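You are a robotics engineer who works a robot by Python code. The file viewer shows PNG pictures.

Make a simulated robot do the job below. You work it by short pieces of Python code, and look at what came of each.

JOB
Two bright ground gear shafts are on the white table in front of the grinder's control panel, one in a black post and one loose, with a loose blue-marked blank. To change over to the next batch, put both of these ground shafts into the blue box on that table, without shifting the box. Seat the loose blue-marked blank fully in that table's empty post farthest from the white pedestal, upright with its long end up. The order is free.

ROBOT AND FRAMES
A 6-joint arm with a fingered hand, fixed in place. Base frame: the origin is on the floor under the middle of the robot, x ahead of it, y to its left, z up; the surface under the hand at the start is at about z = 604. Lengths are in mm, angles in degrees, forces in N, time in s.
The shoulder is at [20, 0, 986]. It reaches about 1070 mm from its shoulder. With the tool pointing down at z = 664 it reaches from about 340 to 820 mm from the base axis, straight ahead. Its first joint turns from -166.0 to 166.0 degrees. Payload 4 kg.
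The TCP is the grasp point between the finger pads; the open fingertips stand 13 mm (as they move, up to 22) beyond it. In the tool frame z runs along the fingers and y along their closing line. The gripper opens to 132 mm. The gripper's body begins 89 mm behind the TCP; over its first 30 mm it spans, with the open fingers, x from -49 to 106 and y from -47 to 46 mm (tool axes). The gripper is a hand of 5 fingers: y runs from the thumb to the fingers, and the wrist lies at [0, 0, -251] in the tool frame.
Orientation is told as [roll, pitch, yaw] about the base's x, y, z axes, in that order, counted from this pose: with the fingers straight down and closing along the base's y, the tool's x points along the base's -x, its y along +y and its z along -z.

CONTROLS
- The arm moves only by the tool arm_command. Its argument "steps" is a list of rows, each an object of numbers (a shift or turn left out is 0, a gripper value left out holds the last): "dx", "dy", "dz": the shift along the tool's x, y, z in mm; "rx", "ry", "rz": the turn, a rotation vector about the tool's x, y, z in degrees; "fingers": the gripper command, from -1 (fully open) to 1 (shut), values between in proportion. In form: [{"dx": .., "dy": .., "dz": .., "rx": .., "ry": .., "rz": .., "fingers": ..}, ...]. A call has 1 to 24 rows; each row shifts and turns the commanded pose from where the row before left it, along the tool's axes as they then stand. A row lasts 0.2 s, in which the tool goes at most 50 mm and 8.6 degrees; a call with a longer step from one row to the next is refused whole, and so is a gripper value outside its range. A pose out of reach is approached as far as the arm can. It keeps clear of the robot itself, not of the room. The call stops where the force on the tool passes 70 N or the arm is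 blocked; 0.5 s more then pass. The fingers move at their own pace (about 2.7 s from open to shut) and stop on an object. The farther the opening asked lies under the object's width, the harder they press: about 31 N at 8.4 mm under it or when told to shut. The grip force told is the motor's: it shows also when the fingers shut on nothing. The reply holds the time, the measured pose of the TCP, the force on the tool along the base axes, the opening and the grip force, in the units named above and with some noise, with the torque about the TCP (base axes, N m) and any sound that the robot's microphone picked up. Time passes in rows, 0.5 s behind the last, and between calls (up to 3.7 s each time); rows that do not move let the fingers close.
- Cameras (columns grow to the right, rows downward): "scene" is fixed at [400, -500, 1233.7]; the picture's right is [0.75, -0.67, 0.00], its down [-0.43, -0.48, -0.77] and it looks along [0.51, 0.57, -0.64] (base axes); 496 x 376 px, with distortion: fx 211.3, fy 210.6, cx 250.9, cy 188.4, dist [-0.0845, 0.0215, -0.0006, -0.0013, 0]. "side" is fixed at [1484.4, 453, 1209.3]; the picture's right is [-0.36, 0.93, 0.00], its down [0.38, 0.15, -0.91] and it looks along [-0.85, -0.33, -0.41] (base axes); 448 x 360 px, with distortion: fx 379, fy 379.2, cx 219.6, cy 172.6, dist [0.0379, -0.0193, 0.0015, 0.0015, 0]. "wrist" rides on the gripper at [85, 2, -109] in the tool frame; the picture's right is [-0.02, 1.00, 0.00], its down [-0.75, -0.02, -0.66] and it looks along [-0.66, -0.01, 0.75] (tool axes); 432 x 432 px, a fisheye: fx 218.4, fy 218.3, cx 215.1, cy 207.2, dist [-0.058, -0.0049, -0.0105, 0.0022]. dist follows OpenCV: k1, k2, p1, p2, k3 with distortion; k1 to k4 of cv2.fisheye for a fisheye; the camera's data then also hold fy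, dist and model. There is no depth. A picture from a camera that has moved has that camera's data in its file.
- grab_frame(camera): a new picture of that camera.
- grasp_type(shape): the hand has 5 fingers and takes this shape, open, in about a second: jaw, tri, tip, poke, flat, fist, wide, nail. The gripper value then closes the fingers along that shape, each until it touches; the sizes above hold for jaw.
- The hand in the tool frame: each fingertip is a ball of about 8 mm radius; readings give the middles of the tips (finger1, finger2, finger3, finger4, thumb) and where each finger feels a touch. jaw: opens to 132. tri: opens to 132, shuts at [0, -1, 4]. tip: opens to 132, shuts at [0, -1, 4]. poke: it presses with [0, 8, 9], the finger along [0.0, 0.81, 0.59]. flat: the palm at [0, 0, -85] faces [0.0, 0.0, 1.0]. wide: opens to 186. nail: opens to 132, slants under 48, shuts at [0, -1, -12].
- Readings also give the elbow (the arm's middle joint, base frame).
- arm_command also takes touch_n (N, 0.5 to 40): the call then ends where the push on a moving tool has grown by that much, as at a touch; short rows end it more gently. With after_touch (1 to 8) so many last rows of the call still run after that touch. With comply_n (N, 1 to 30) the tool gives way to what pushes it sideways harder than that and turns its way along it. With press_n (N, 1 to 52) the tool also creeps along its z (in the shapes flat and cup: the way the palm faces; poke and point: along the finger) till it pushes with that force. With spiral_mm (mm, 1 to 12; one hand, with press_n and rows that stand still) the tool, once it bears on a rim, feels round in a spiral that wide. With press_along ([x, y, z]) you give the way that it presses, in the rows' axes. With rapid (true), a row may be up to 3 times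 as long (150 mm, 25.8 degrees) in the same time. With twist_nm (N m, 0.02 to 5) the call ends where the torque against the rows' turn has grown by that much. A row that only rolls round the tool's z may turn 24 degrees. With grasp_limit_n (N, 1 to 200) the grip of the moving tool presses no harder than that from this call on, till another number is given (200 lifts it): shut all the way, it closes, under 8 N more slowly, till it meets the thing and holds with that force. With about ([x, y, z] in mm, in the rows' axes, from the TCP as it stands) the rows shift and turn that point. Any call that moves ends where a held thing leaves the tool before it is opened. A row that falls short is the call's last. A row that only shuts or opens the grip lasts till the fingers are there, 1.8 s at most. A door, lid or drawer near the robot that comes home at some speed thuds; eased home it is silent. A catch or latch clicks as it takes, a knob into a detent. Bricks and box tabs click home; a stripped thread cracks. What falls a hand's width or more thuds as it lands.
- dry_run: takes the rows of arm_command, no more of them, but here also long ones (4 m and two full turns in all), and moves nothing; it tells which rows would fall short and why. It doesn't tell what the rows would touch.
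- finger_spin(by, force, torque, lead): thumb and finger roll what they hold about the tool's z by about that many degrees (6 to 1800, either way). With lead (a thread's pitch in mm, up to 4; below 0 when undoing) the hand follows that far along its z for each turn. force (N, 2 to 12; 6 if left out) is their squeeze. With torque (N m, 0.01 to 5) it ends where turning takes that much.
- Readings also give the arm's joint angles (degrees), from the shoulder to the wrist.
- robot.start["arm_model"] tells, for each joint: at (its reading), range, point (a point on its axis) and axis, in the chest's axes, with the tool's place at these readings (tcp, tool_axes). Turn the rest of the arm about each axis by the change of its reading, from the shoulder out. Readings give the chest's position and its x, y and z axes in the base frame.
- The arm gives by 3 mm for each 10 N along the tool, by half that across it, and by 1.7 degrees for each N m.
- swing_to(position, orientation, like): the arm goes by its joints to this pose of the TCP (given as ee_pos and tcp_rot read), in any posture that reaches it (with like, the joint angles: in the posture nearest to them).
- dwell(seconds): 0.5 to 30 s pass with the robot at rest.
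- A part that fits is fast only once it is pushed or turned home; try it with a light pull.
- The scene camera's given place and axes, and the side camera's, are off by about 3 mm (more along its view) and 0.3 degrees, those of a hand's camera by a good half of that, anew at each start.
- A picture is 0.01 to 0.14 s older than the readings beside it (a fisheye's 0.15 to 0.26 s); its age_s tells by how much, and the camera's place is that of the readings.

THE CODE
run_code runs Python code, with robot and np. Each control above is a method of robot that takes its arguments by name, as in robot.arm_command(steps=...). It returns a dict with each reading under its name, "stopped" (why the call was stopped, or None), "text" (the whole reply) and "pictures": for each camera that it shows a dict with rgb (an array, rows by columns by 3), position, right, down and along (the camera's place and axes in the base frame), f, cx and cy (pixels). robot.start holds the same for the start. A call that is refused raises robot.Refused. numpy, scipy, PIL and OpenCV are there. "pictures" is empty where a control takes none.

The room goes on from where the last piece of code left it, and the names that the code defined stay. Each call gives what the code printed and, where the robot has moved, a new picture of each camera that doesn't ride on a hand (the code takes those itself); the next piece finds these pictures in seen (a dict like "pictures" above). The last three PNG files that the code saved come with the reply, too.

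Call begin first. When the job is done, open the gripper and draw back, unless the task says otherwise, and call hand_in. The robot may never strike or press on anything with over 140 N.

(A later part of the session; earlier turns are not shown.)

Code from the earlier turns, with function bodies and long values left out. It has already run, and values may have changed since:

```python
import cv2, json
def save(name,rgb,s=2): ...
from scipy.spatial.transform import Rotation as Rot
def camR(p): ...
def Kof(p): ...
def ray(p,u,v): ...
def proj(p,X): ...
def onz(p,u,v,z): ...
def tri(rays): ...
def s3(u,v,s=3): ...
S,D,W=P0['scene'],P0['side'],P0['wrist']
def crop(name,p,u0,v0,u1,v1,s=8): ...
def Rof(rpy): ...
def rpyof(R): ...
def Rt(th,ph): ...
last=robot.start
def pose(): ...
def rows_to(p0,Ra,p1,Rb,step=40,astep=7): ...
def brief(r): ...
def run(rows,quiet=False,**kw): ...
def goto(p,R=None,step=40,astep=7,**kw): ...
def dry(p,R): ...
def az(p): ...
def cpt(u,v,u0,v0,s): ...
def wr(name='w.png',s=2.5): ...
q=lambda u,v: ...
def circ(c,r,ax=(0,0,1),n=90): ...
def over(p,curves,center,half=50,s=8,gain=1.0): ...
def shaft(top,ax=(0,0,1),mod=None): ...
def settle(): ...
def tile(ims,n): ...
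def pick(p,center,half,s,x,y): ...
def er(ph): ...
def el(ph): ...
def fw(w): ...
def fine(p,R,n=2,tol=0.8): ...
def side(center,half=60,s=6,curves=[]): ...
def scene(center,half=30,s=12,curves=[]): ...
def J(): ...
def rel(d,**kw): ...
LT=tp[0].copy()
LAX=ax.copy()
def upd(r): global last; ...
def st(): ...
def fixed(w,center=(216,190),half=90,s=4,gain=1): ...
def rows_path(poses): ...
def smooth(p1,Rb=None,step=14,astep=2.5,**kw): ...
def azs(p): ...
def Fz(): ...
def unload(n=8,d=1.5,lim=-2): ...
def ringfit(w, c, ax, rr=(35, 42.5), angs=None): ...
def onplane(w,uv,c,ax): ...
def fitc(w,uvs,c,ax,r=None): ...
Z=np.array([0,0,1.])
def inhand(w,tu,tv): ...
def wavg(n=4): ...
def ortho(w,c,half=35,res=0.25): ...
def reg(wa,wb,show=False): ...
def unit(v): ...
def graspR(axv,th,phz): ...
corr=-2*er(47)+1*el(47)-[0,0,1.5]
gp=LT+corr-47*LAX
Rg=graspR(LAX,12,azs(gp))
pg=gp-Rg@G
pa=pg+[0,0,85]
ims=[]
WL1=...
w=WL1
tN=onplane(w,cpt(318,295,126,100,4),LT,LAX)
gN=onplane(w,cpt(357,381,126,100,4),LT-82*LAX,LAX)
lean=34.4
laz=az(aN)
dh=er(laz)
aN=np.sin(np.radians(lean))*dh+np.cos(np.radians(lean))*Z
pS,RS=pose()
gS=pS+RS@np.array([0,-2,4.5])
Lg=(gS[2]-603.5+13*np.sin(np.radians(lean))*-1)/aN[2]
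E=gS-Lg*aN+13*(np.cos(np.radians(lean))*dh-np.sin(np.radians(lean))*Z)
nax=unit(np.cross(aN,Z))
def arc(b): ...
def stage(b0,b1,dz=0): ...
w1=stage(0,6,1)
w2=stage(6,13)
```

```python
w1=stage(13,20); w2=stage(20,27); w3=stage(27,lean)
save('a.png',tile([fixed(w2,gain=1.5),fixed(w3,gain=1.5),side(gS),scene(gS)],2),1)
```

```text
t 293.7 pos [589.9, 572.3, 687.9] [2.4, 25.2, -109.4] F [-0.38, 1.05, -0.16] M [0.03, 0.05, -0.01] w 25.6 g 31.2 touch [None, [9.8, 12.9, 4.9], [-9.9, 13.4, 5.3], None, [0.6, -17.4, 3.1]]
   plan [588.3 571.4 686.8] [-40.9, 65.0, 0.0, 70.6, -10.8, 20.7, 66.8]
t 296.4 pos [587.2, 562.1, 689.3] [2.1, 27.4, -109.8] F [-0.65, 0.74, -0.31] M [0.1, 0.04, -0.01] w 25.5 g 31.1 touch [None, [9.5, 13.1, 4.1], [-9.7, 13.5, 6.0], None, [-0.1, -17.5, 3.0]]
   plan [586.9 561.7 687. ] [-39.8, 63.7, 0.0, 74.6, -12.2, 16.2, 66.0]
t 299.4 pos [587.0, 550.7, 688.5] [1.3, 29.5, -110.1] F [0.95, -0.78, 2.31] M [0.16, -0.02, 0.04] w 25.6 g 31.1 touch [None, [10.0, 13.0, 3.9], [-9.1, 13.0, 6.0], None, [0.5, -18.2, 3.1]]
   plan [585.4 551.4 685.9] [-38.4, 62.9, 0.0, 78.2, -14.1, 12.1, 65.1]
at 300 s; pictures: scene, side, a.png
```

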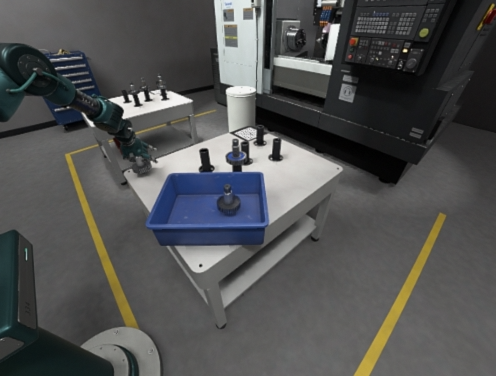

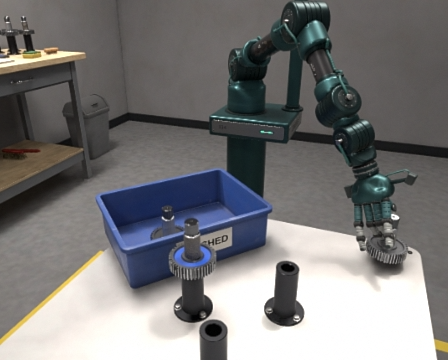

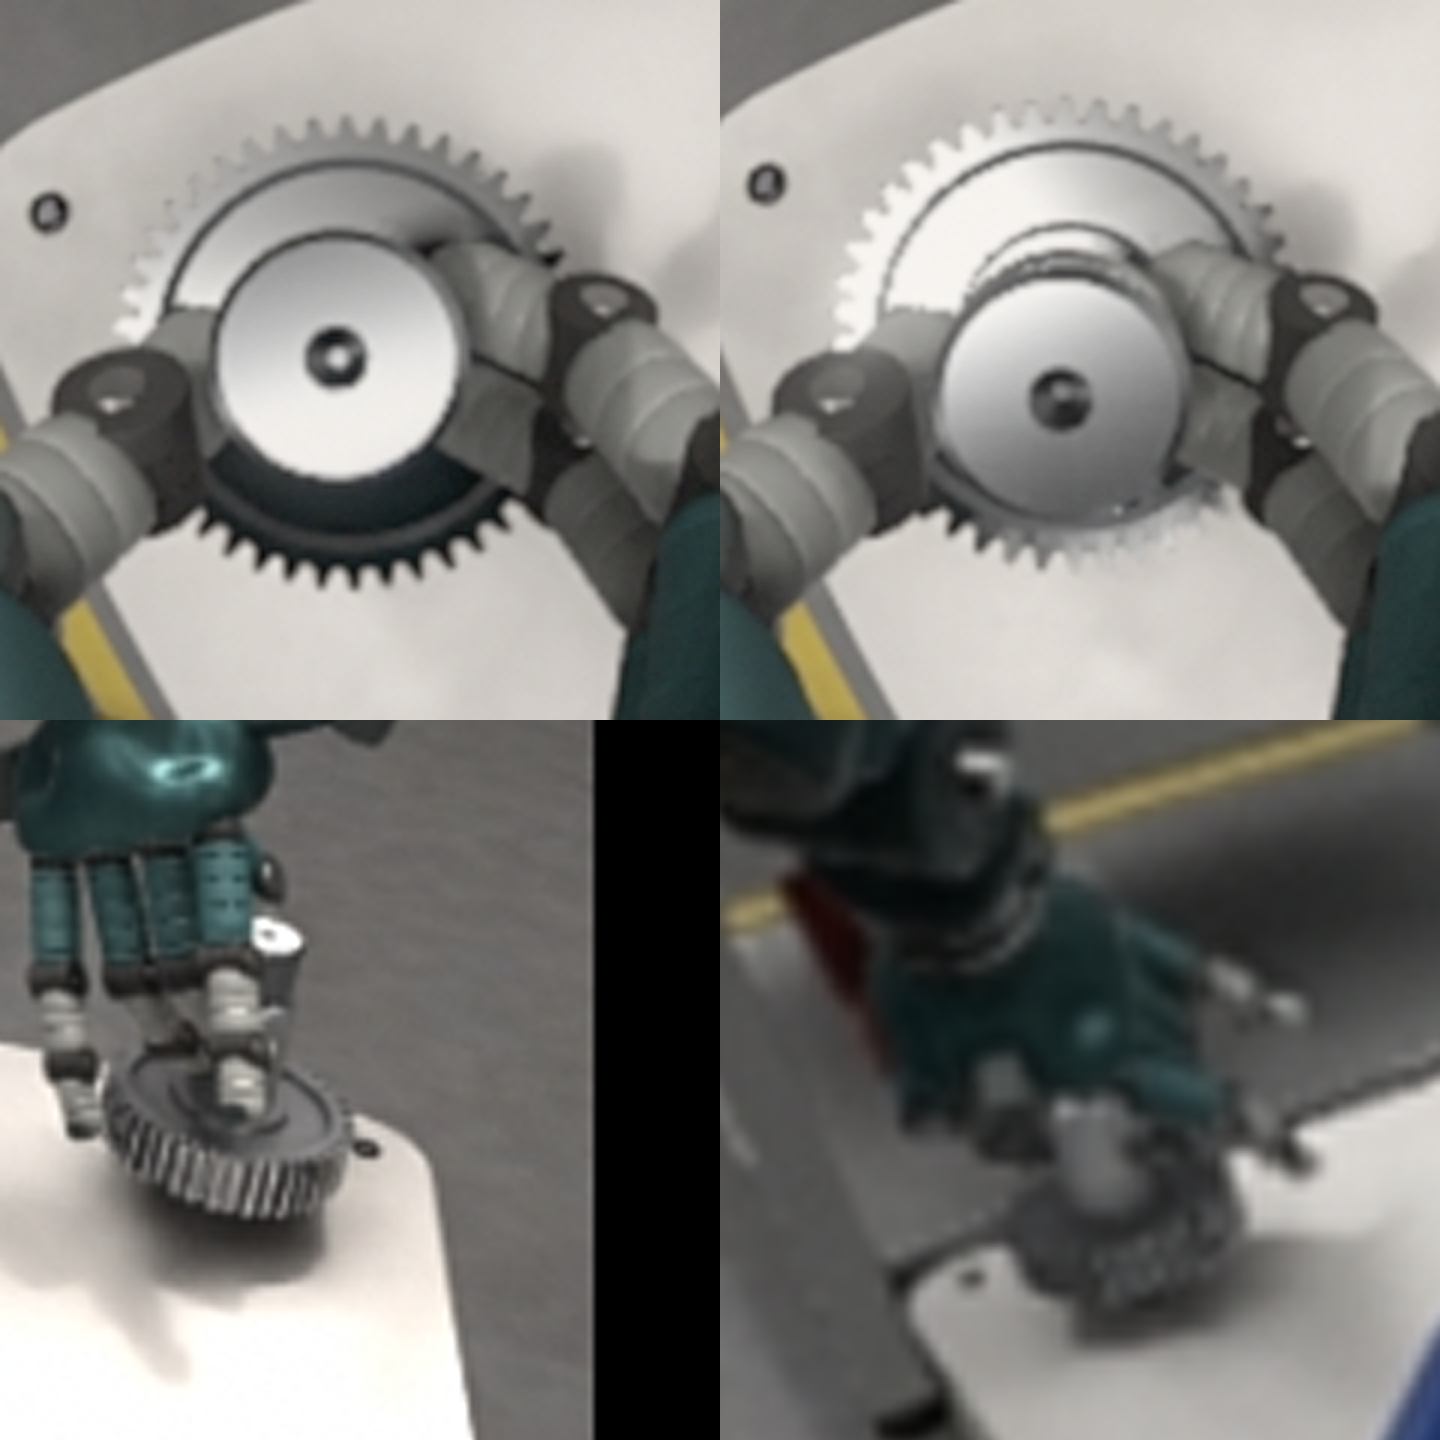

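```python
rel([0,0,14],step=2,quiet=True); st()
w1=wr(None)
if Fz()<-14:
    smooth(pose()[0]+[0,-15,45],step=6,quiet=True); st(); w2=wr(None)
    smooth([600,470,845],Rt(28,50),step=9,astep=1.5,quiet=True); st(); w3=wr(None)
    tg=np.array([635,105,845.])
    smooth([620,290,845],Rt(28,28),step=12,astep=1.5,quiet=True); st()
    smooth(tg,Rt(28,azs(tg)),step=12,astep=1.5,quiet=True); st(); print(J())
    w4=wr('w.png')
    save('a.png',tile([fixed(x,gain=1.5) for x in (w1,w2,w3,w4)],2),1)
```

```text
t 302.6 pos [586.6, 550.2, 699.7] [1.5, 29.4, -110.1] F [0.11, 0.03, -16.2] M [-0.02, -0.03, 0.01] w 25.5 g 30.7 touch [None, [9.9, 13.6, 3.9], [-9.1, 12.0, 5.6], None, [0.6, -19.1, 3.1]]
t 305.6 pos [587.2, 537.9, 746.4] [1.5, 29.4, -110.1] F [0.15, 0.0, -15.81] M [-0.08, -0.01, 0.02] w 25.6 g 30.8 touch [None, [9.5, 13.4, 4.7], [-9.3, 11.5, 5.7], None, [0.0, -19.2, 2.9]]
t 310.0 pos [600.6, 469.6, 844.4] [0.0, 27.8, -129.6] F [0.08, 0.23, -16.39] M [-0.04, -0.02, -0.02] w 25.5 g 30.9 touch [None, [10.1, 12.6, 4.0], [-8.7, 12.7, 5.6], None, [0.0, -19.3, 3.3]]
t 314.9 pos [619.8, 288.3, 844.0] [0.2, 28.0, -151.9] F [-0.21, 0.16, -16.16] M [-0.05, 0.02, 0.0] w 25.5 g 30.5 touch [None, [10.1, 12.9, 4.0], [-8.3, 12.1, 5.2], None, [-0.3, -18.5, 2.9]]
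t 319.0 pos [634.2, 106.2, 846.4] [-0.4, 28.2, -170.5] F [0.13, 0.38, -16.42] M [-0.05, 0.04, 0.0] w 24.8 g 30.8 touch [None, [9.9, 11.4, 3.8], [-9.4, 12.5, 5.9], None, [0.2, -18.5, 2.8]]
[-9.6, 32.5, 0.0, 114.9, -0.4, 4.4, 90.1]
at 320 s; pictures: scene, side, w.png, a.png
```

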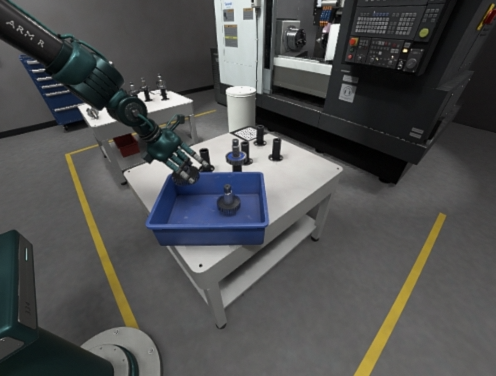

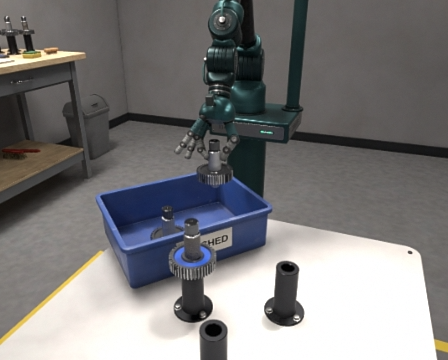

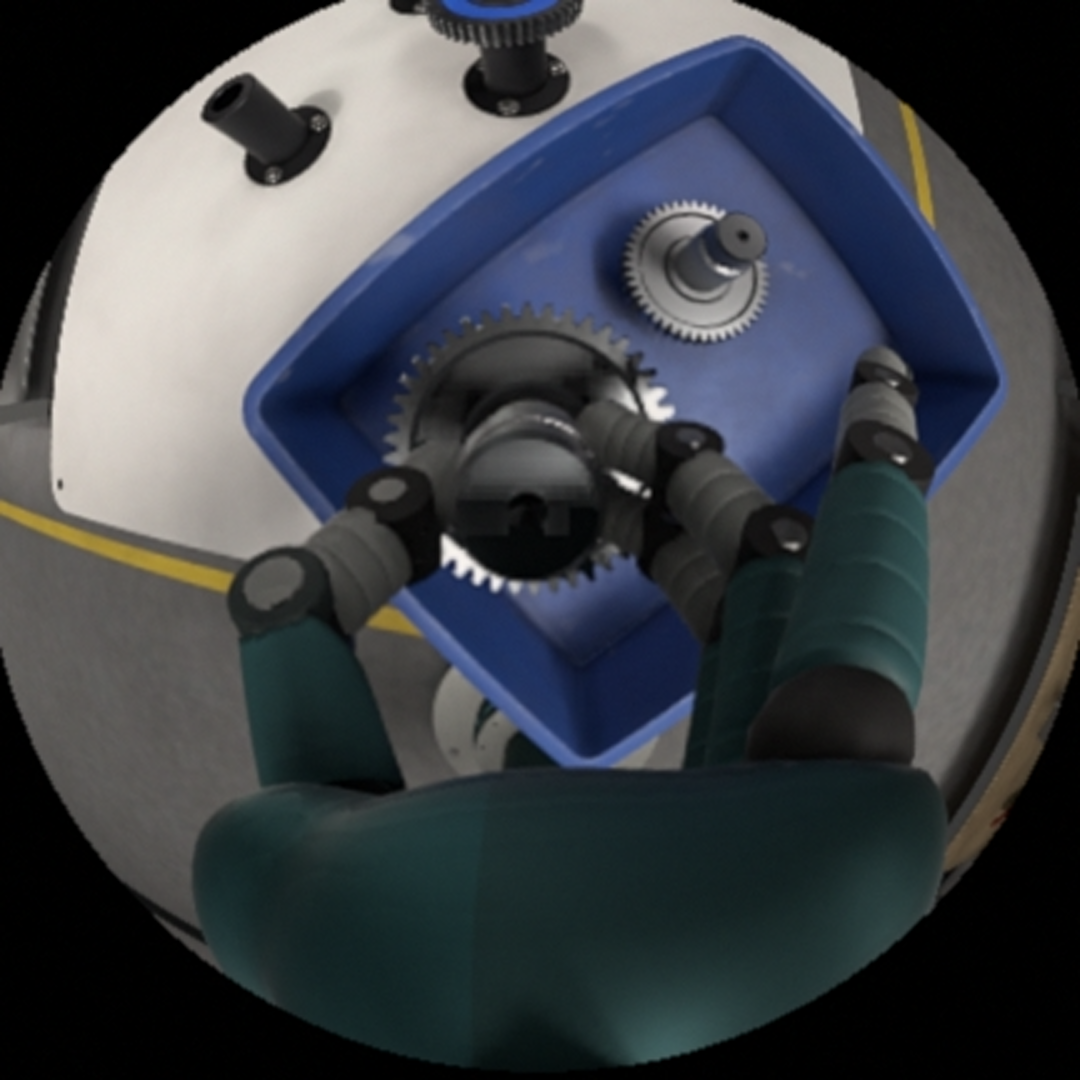

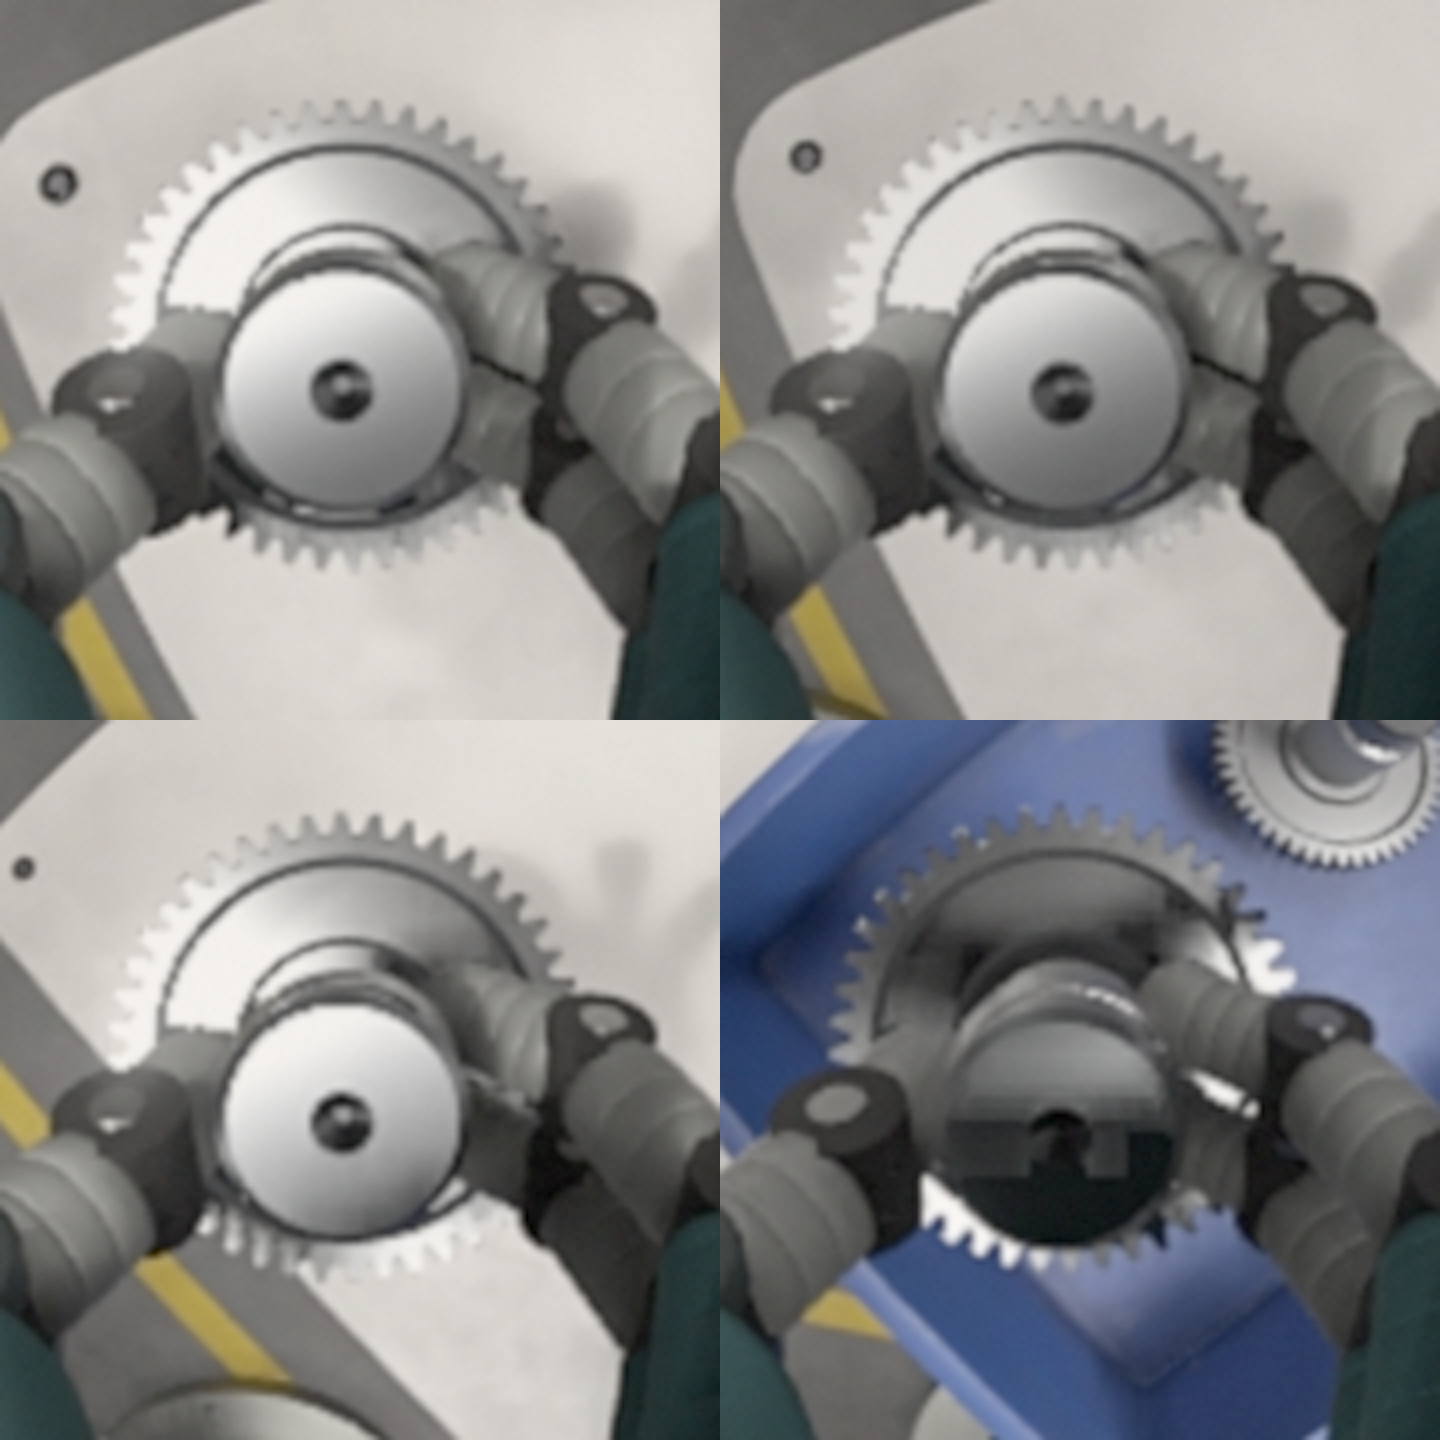

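```python
tg=np.array([637,105,770.])
smooth(tg,Rt(27.3,azs(tg)),step=8,quiet=True); st()
r=rel([0,0,-58],step=5,touch_n=5); st()
if not r['stopped']:
    r=rel([0,0,-30],step=1.5,touch_n=5); st()
w=wr('w.png')
save('a.png',np.hstack([side(pose()[0]),scene(pose()[0],45,8)]),1)
```

```text
t 322.6 pos [636.8, 105.0, 768.3] [0.1, 27.3, -170.2] F [0.13, -0.17, -15.92] M [-0.05, 0.07, -0.02] w 24.8 g 31.2 touch [None, [10.2, 12.0, 3.7], [-8.6, 12.2, 5.4], None, [0.2, -18.4, 3.4]]
t 325.5 pos [636.1, 105.1, 710.9] rot [0.1, 27.3, -170.2] F [-0.1, 0.7, -16.7] M [-0.05, 0.06, 0.01] w 24.9 g 31.1 stop None
t 326.1 pos [636.1, 105.1, 711.1] [0.1, 27.3, -170.2] F [-0.14, 0.25, -16.27] M [-0.03, 0.06, 0.01] w 24.9 g 31.1 touch [None, [9.4, 11.2, 3.9], [-9.5, 12.0, 5.3], None, [0.1, -19.1, 2.9]]
  >> ["stopped in row 14: the force on the tool changed by as much as was asked; the commanded pose now lies on the row's line, as far along as the tool got"]
t 329.4 pos [636.7, 104.5, 694.0] rot [0.1, 27.3, -170.2] F [0.2, 0.5, -14.2] M [-0.03, 0.05, -0.04] w 25.0 g 31.3 stop stopped in row 14: the force on the tool changed by as much as was asked; the commanded pose now lies on the row's line, as far along as the tool got
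t 330.0 pos [636.8, 104.5, 694.0] [0.1, 27.3, -170.2] F [-0.03, -0.19, -13.58] M [-0.08, 0.05, -0.02] w 25.0 g 31.0 touch [None, [10.7, 11.6, 4.2], [-9.6, 12.9, 5.8], None, [-0.3, -19.3, 3.2]]
at 331 s; pictures: scene, side, w.png, a.png
```

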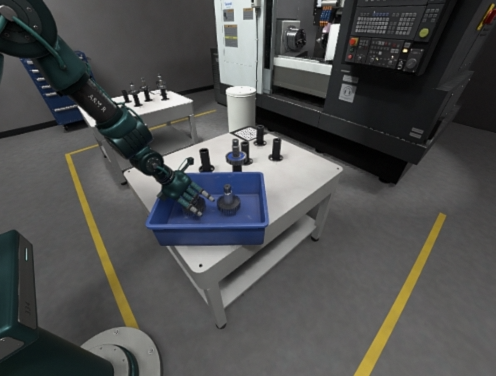

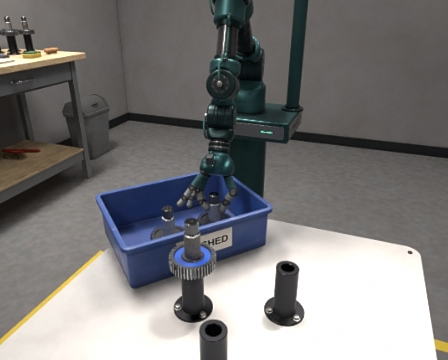

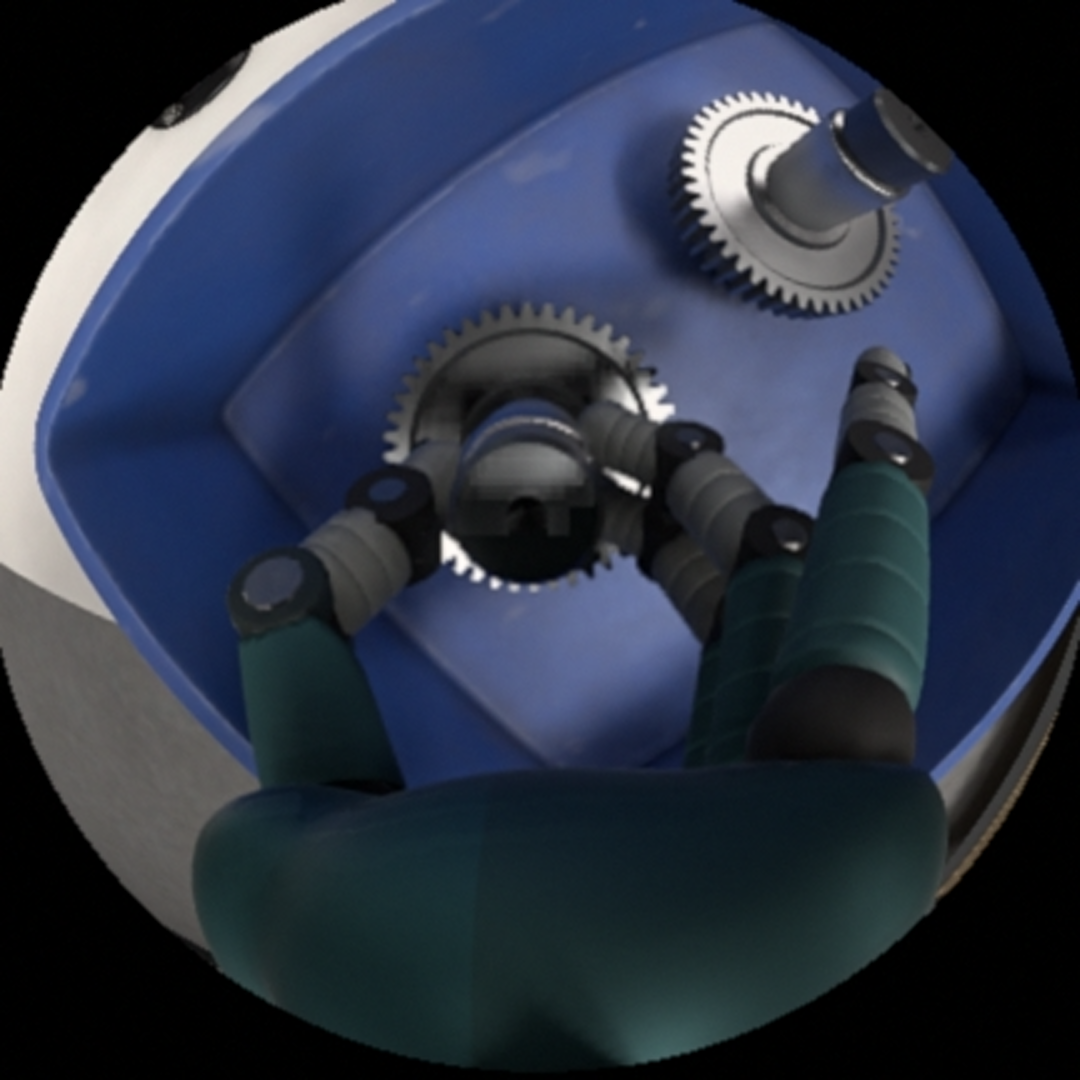

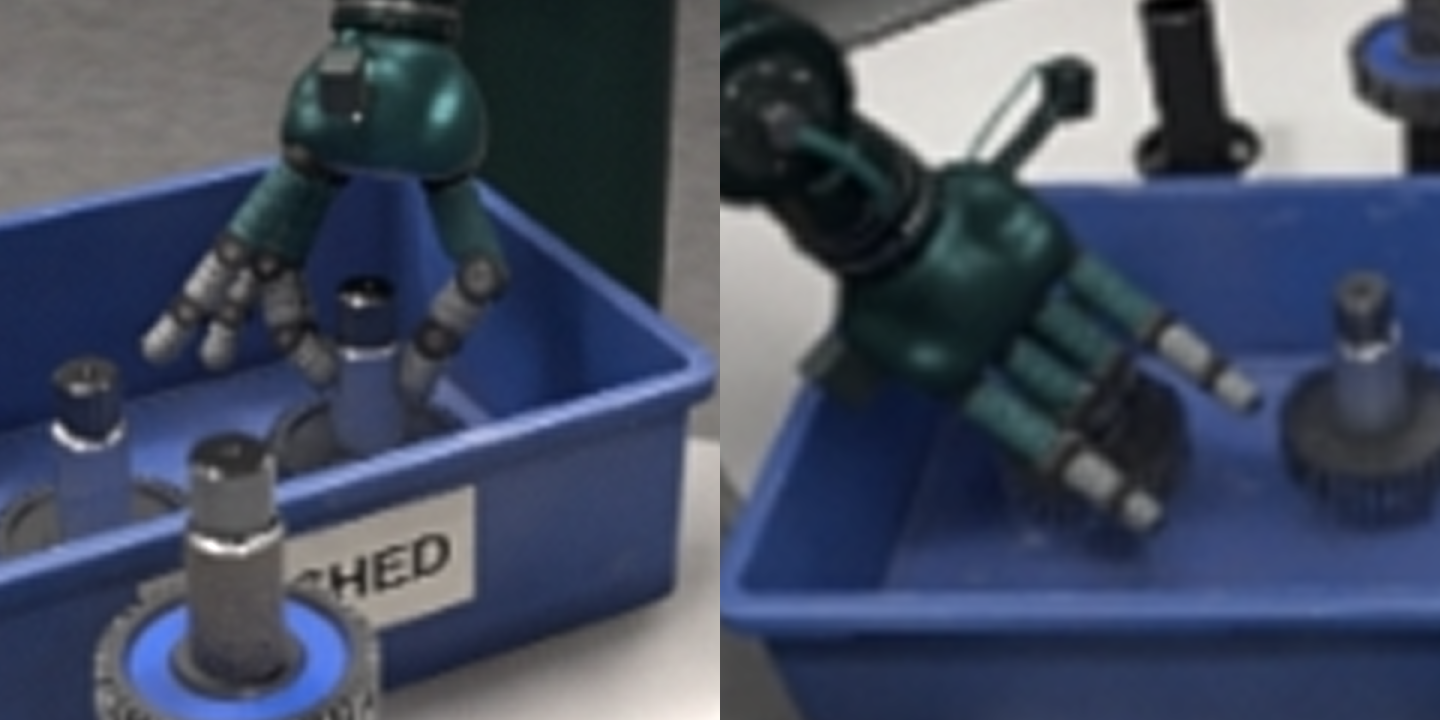

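```python
unload(lim=-2.5)
run([dict(fingers=fw(38))],quiet=True); st()
run([dict(fingers=fw(72))],quiet=True); st()
w1=wr('w1.png',2)
if last.get('touch') is None:
    rel([0,0,90],step=6,touch_n=3); settle()
    w=wr('w.png',2)
```

```text
t 331.6 pos [636.8, 104.1, 693.9] [-0.2, 27.4, -170.3] F [0.23, 1.01, -11.32] M [-0.02, 0.06, 0.04] w 25.0 g 31.3 touch [None, [10.1, 11.7, 3.9], [-8.6, 12.3, 6.5], None, [-0.2, -19.5, 3.9]]
t 332.5 pos [636.9, 104.4, 695.2] [-0.1, 27.4, -170.2] F [0.68, 0.85, -7.69] M [0.0, 0.03, -0.03] w 25.0 g 31.2 touch [None, [9.9, 11.5, 3.9], [-9.3, 12.5, 5.5], None, [0.5, -18.9, 3.6]]
t 333.7 pos [636.6, 103.9, 694.8] [-0.2, 27.2, -170.3] F [1.35, 1.34, -1.4] M [0.07, 0.02, -0.01] w 25.0 g 30.9 touch [None, [10.0, 12.2, 4.6], [-9.4, 12.2, 6.0], None, [-0.6, -18.6, 3.9]]
t 336.8 pos [633.5, 104.1, 694.6] [-0.1, 27.2, -170.3] F [0.07, 0.12, 0.31] M [-0.02, -0.02, 0.04] w 38.7 g 0.0 touch None
t 338.6 pos [633.5, 104.1, 694.6] [-0.1, 27.2, -170.3] F [0.44, -0.36, -0.17] M [0.02, 0.02, 0.0] w 70.8 g 0.1 touch None
t 343.2 pos [637.6, 104.6, 779.1] rot [-0.1, 27.2, -170.3] F [-0.9, -0.8, 0.0] M [0.05, -0.01, 0.02] w 70.8 g 0.0 stop None
at 344 s; pictures: scene, side, w1.png, w.png
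```

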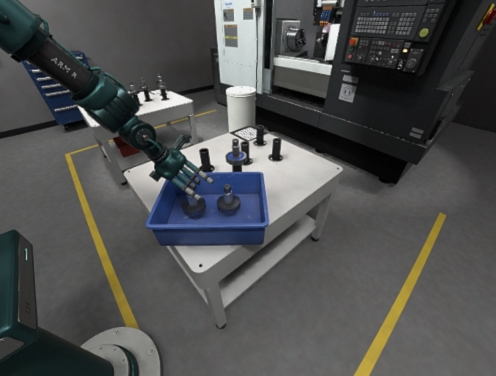

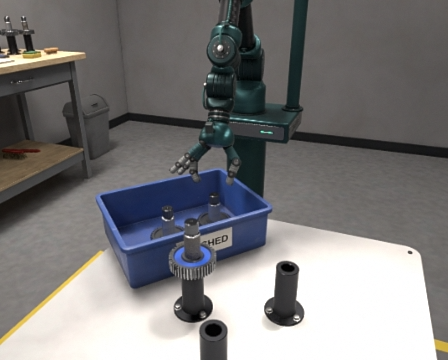

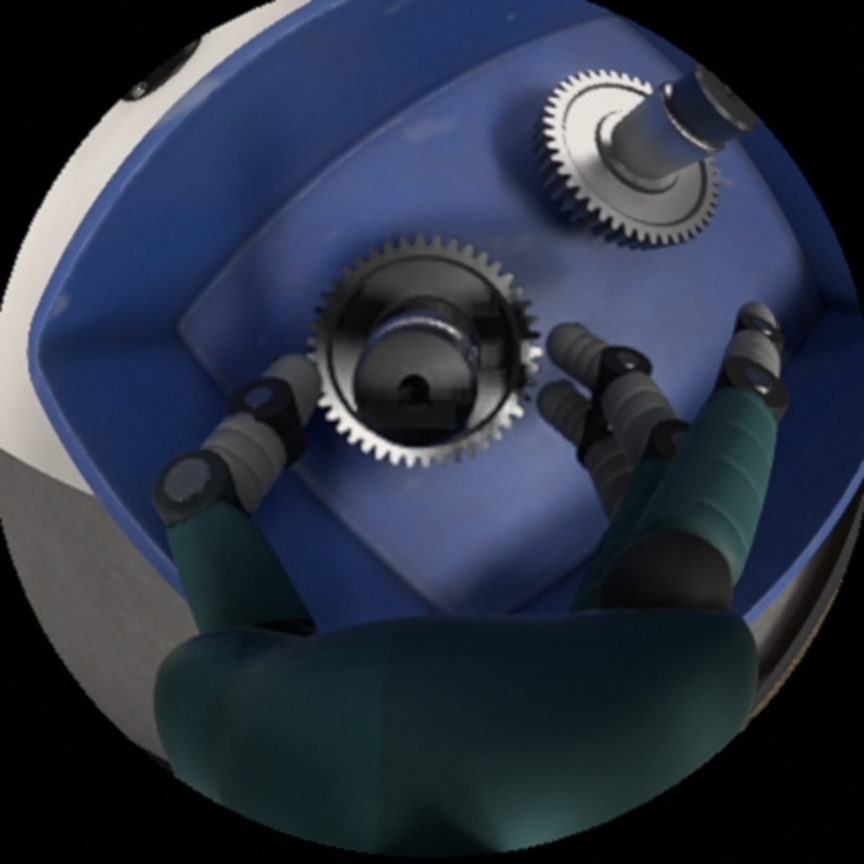

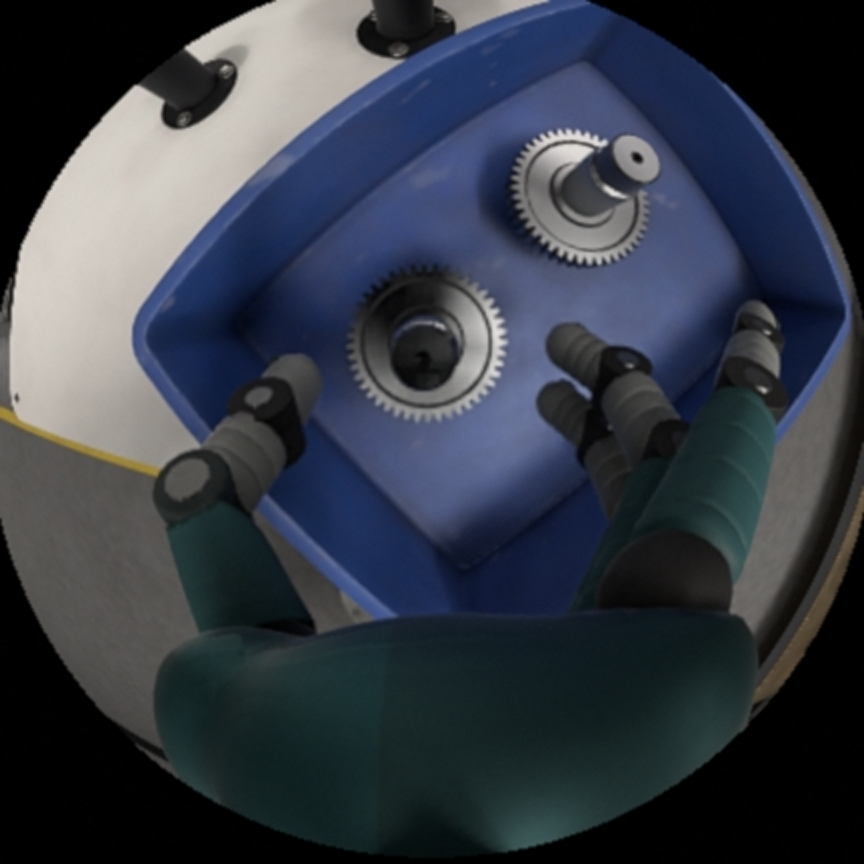

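```python
smooth([630,104,900],step=20,quiet=True); settle()
smooth([600,60,1020],Rt(55,azs([600,60])),step=20,quiet=True); run([dict(fingers=-1)],quiet=True); st()
w=wr('w.png',2)
def avg(c,n=5):
    ps=[robot.grab_frame(camera=c)['pictures'][c] for i in range(n)]; p=dict(ps[0]); p['rgb']=np.mean([x['rgb'] for x in ps],0).astype(np.uint8); return p
D1,S1=avg('side'),avg('scene')
def shift(a,b,box):
    u0,v0,u1,v1=box; f=lambda p:cv2.cvtColor(np.ascontiguousarray(p['rgb'][v0:v1,u0:u1]),cv2.COLOR_RGB2GRAY).astype(np.float32)
    c_,M=cv2.findTransformECC(f(a),f(b),np.eye(2,3,dtype=np.float32),cv2.MOTION_TRANSLATION,(3,100,1e-5),None,3); return np.round(M[:,2],2).tolist(),round(c_,3)
print('box shift px',shift(D,D1,(90,185,150,295)),shift(D,D1,(240,190,278,240)),shift(S,S1,(140,220,275,252)))
pA=np.array([855,356,717.]); pB=np.array([916.3,170.2,717.])
ims=[over(p,[circ(c,22.8),circ(c+[0,0,105],13),circ(c+[0,0,0.5],47)],c+[0,0,45],40,8,gain=1.5) for p,c in [(D,pA),(D1,pA),(D1,pB),(D,pB)]]
save('a.png',tile(ims,2),1)
```

```text
t 351.7 pos [600.4, 58.5, 1019.9] [0.2, 54.8, -173.9] F [0.03, -0.02, 0.19] M [0.06, 0.02, -0.03] w 131.3 g 0.1 touch None
box shift px ([0.07999999821186066, 0.05999999865889549], 0.999) ([0.019999999552965164, -0.05000000074505806], 0.992) ([-0.019999999552965164, 0.009999999776482582], 0.998)
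at 352 s; pictures: scene, side, w.png, a.png
```

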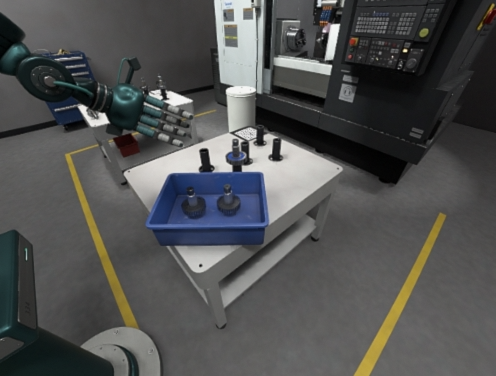

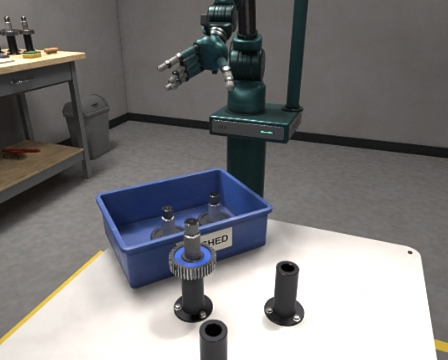

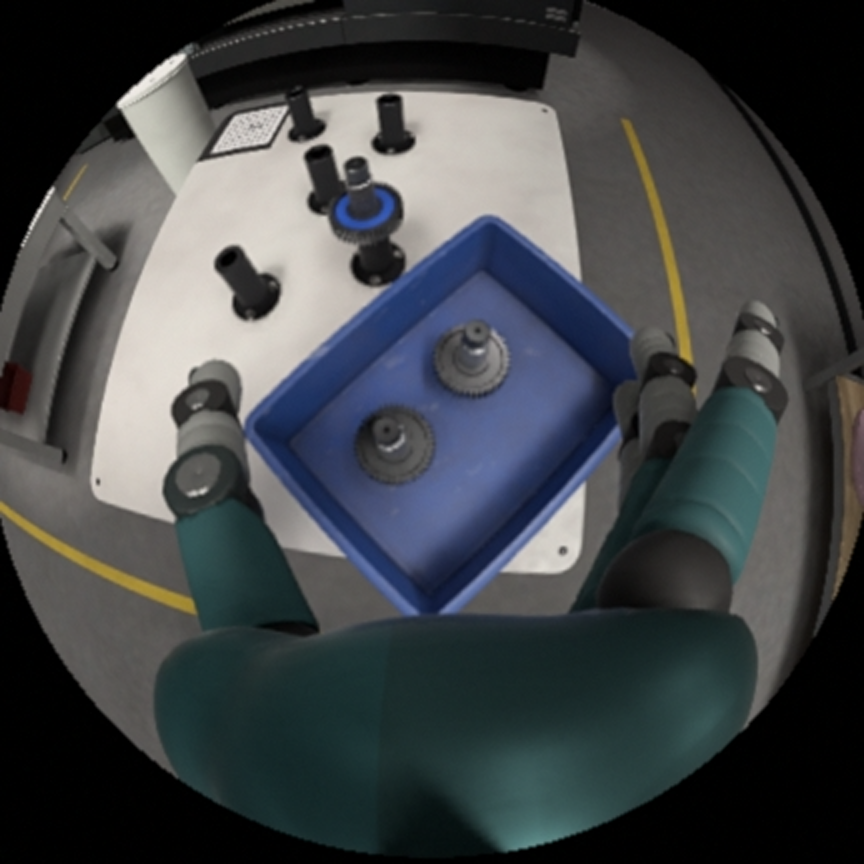

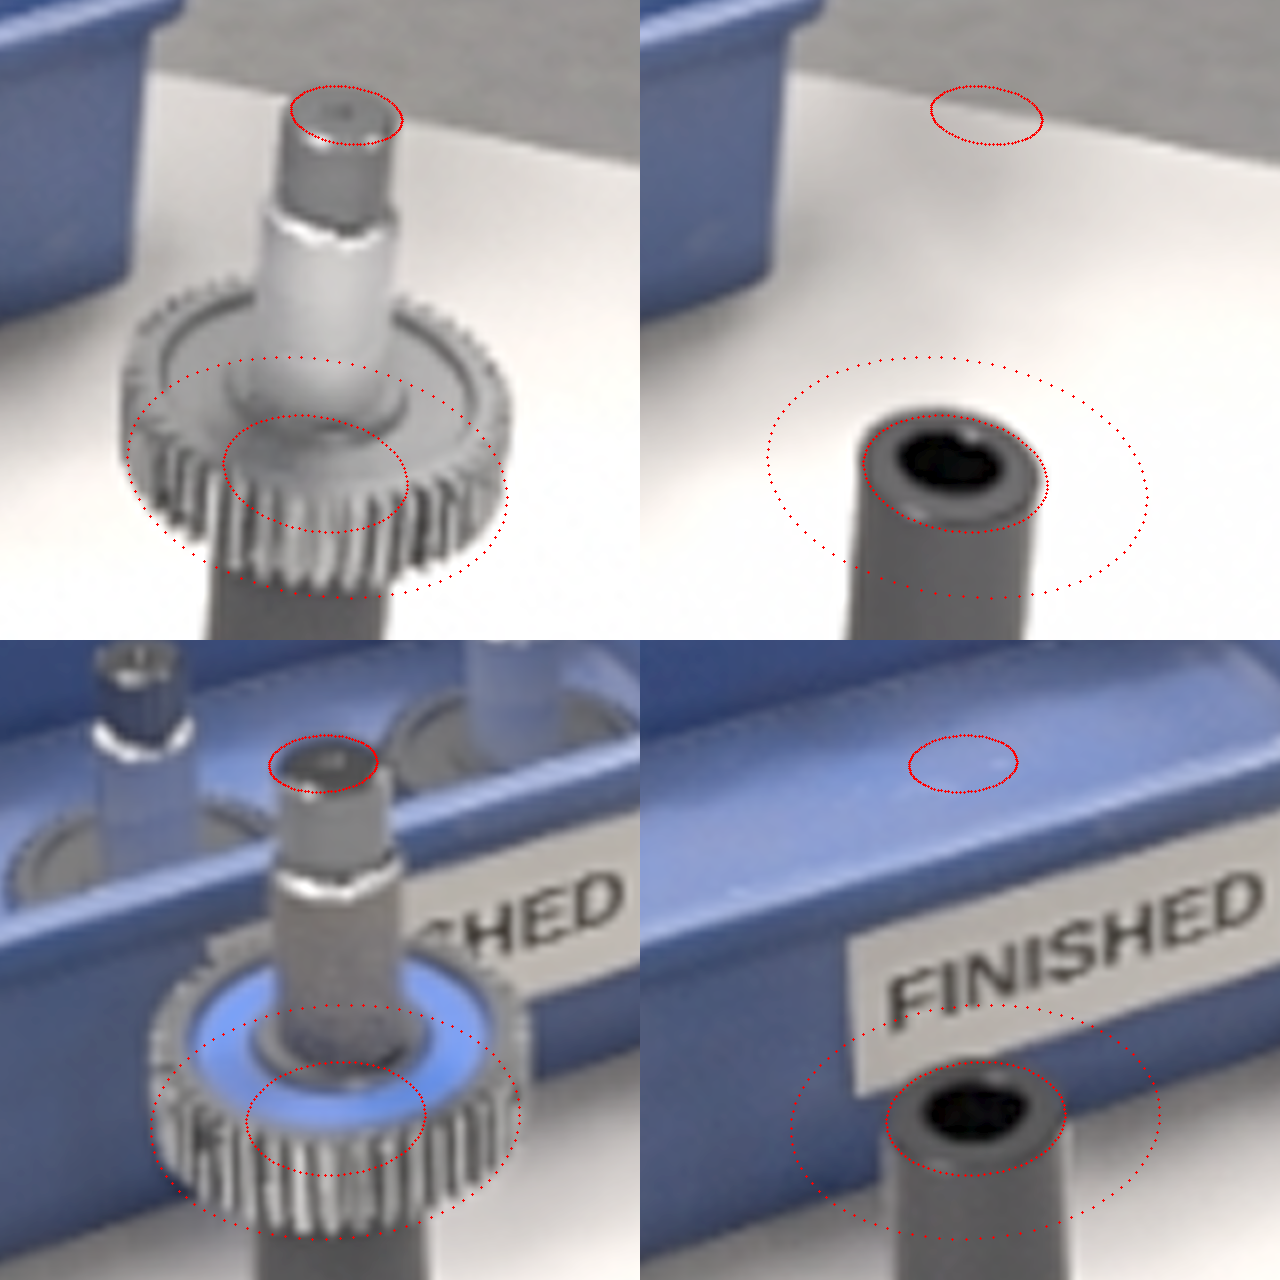

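Request:
hand_in()

```text
Handed in.
```

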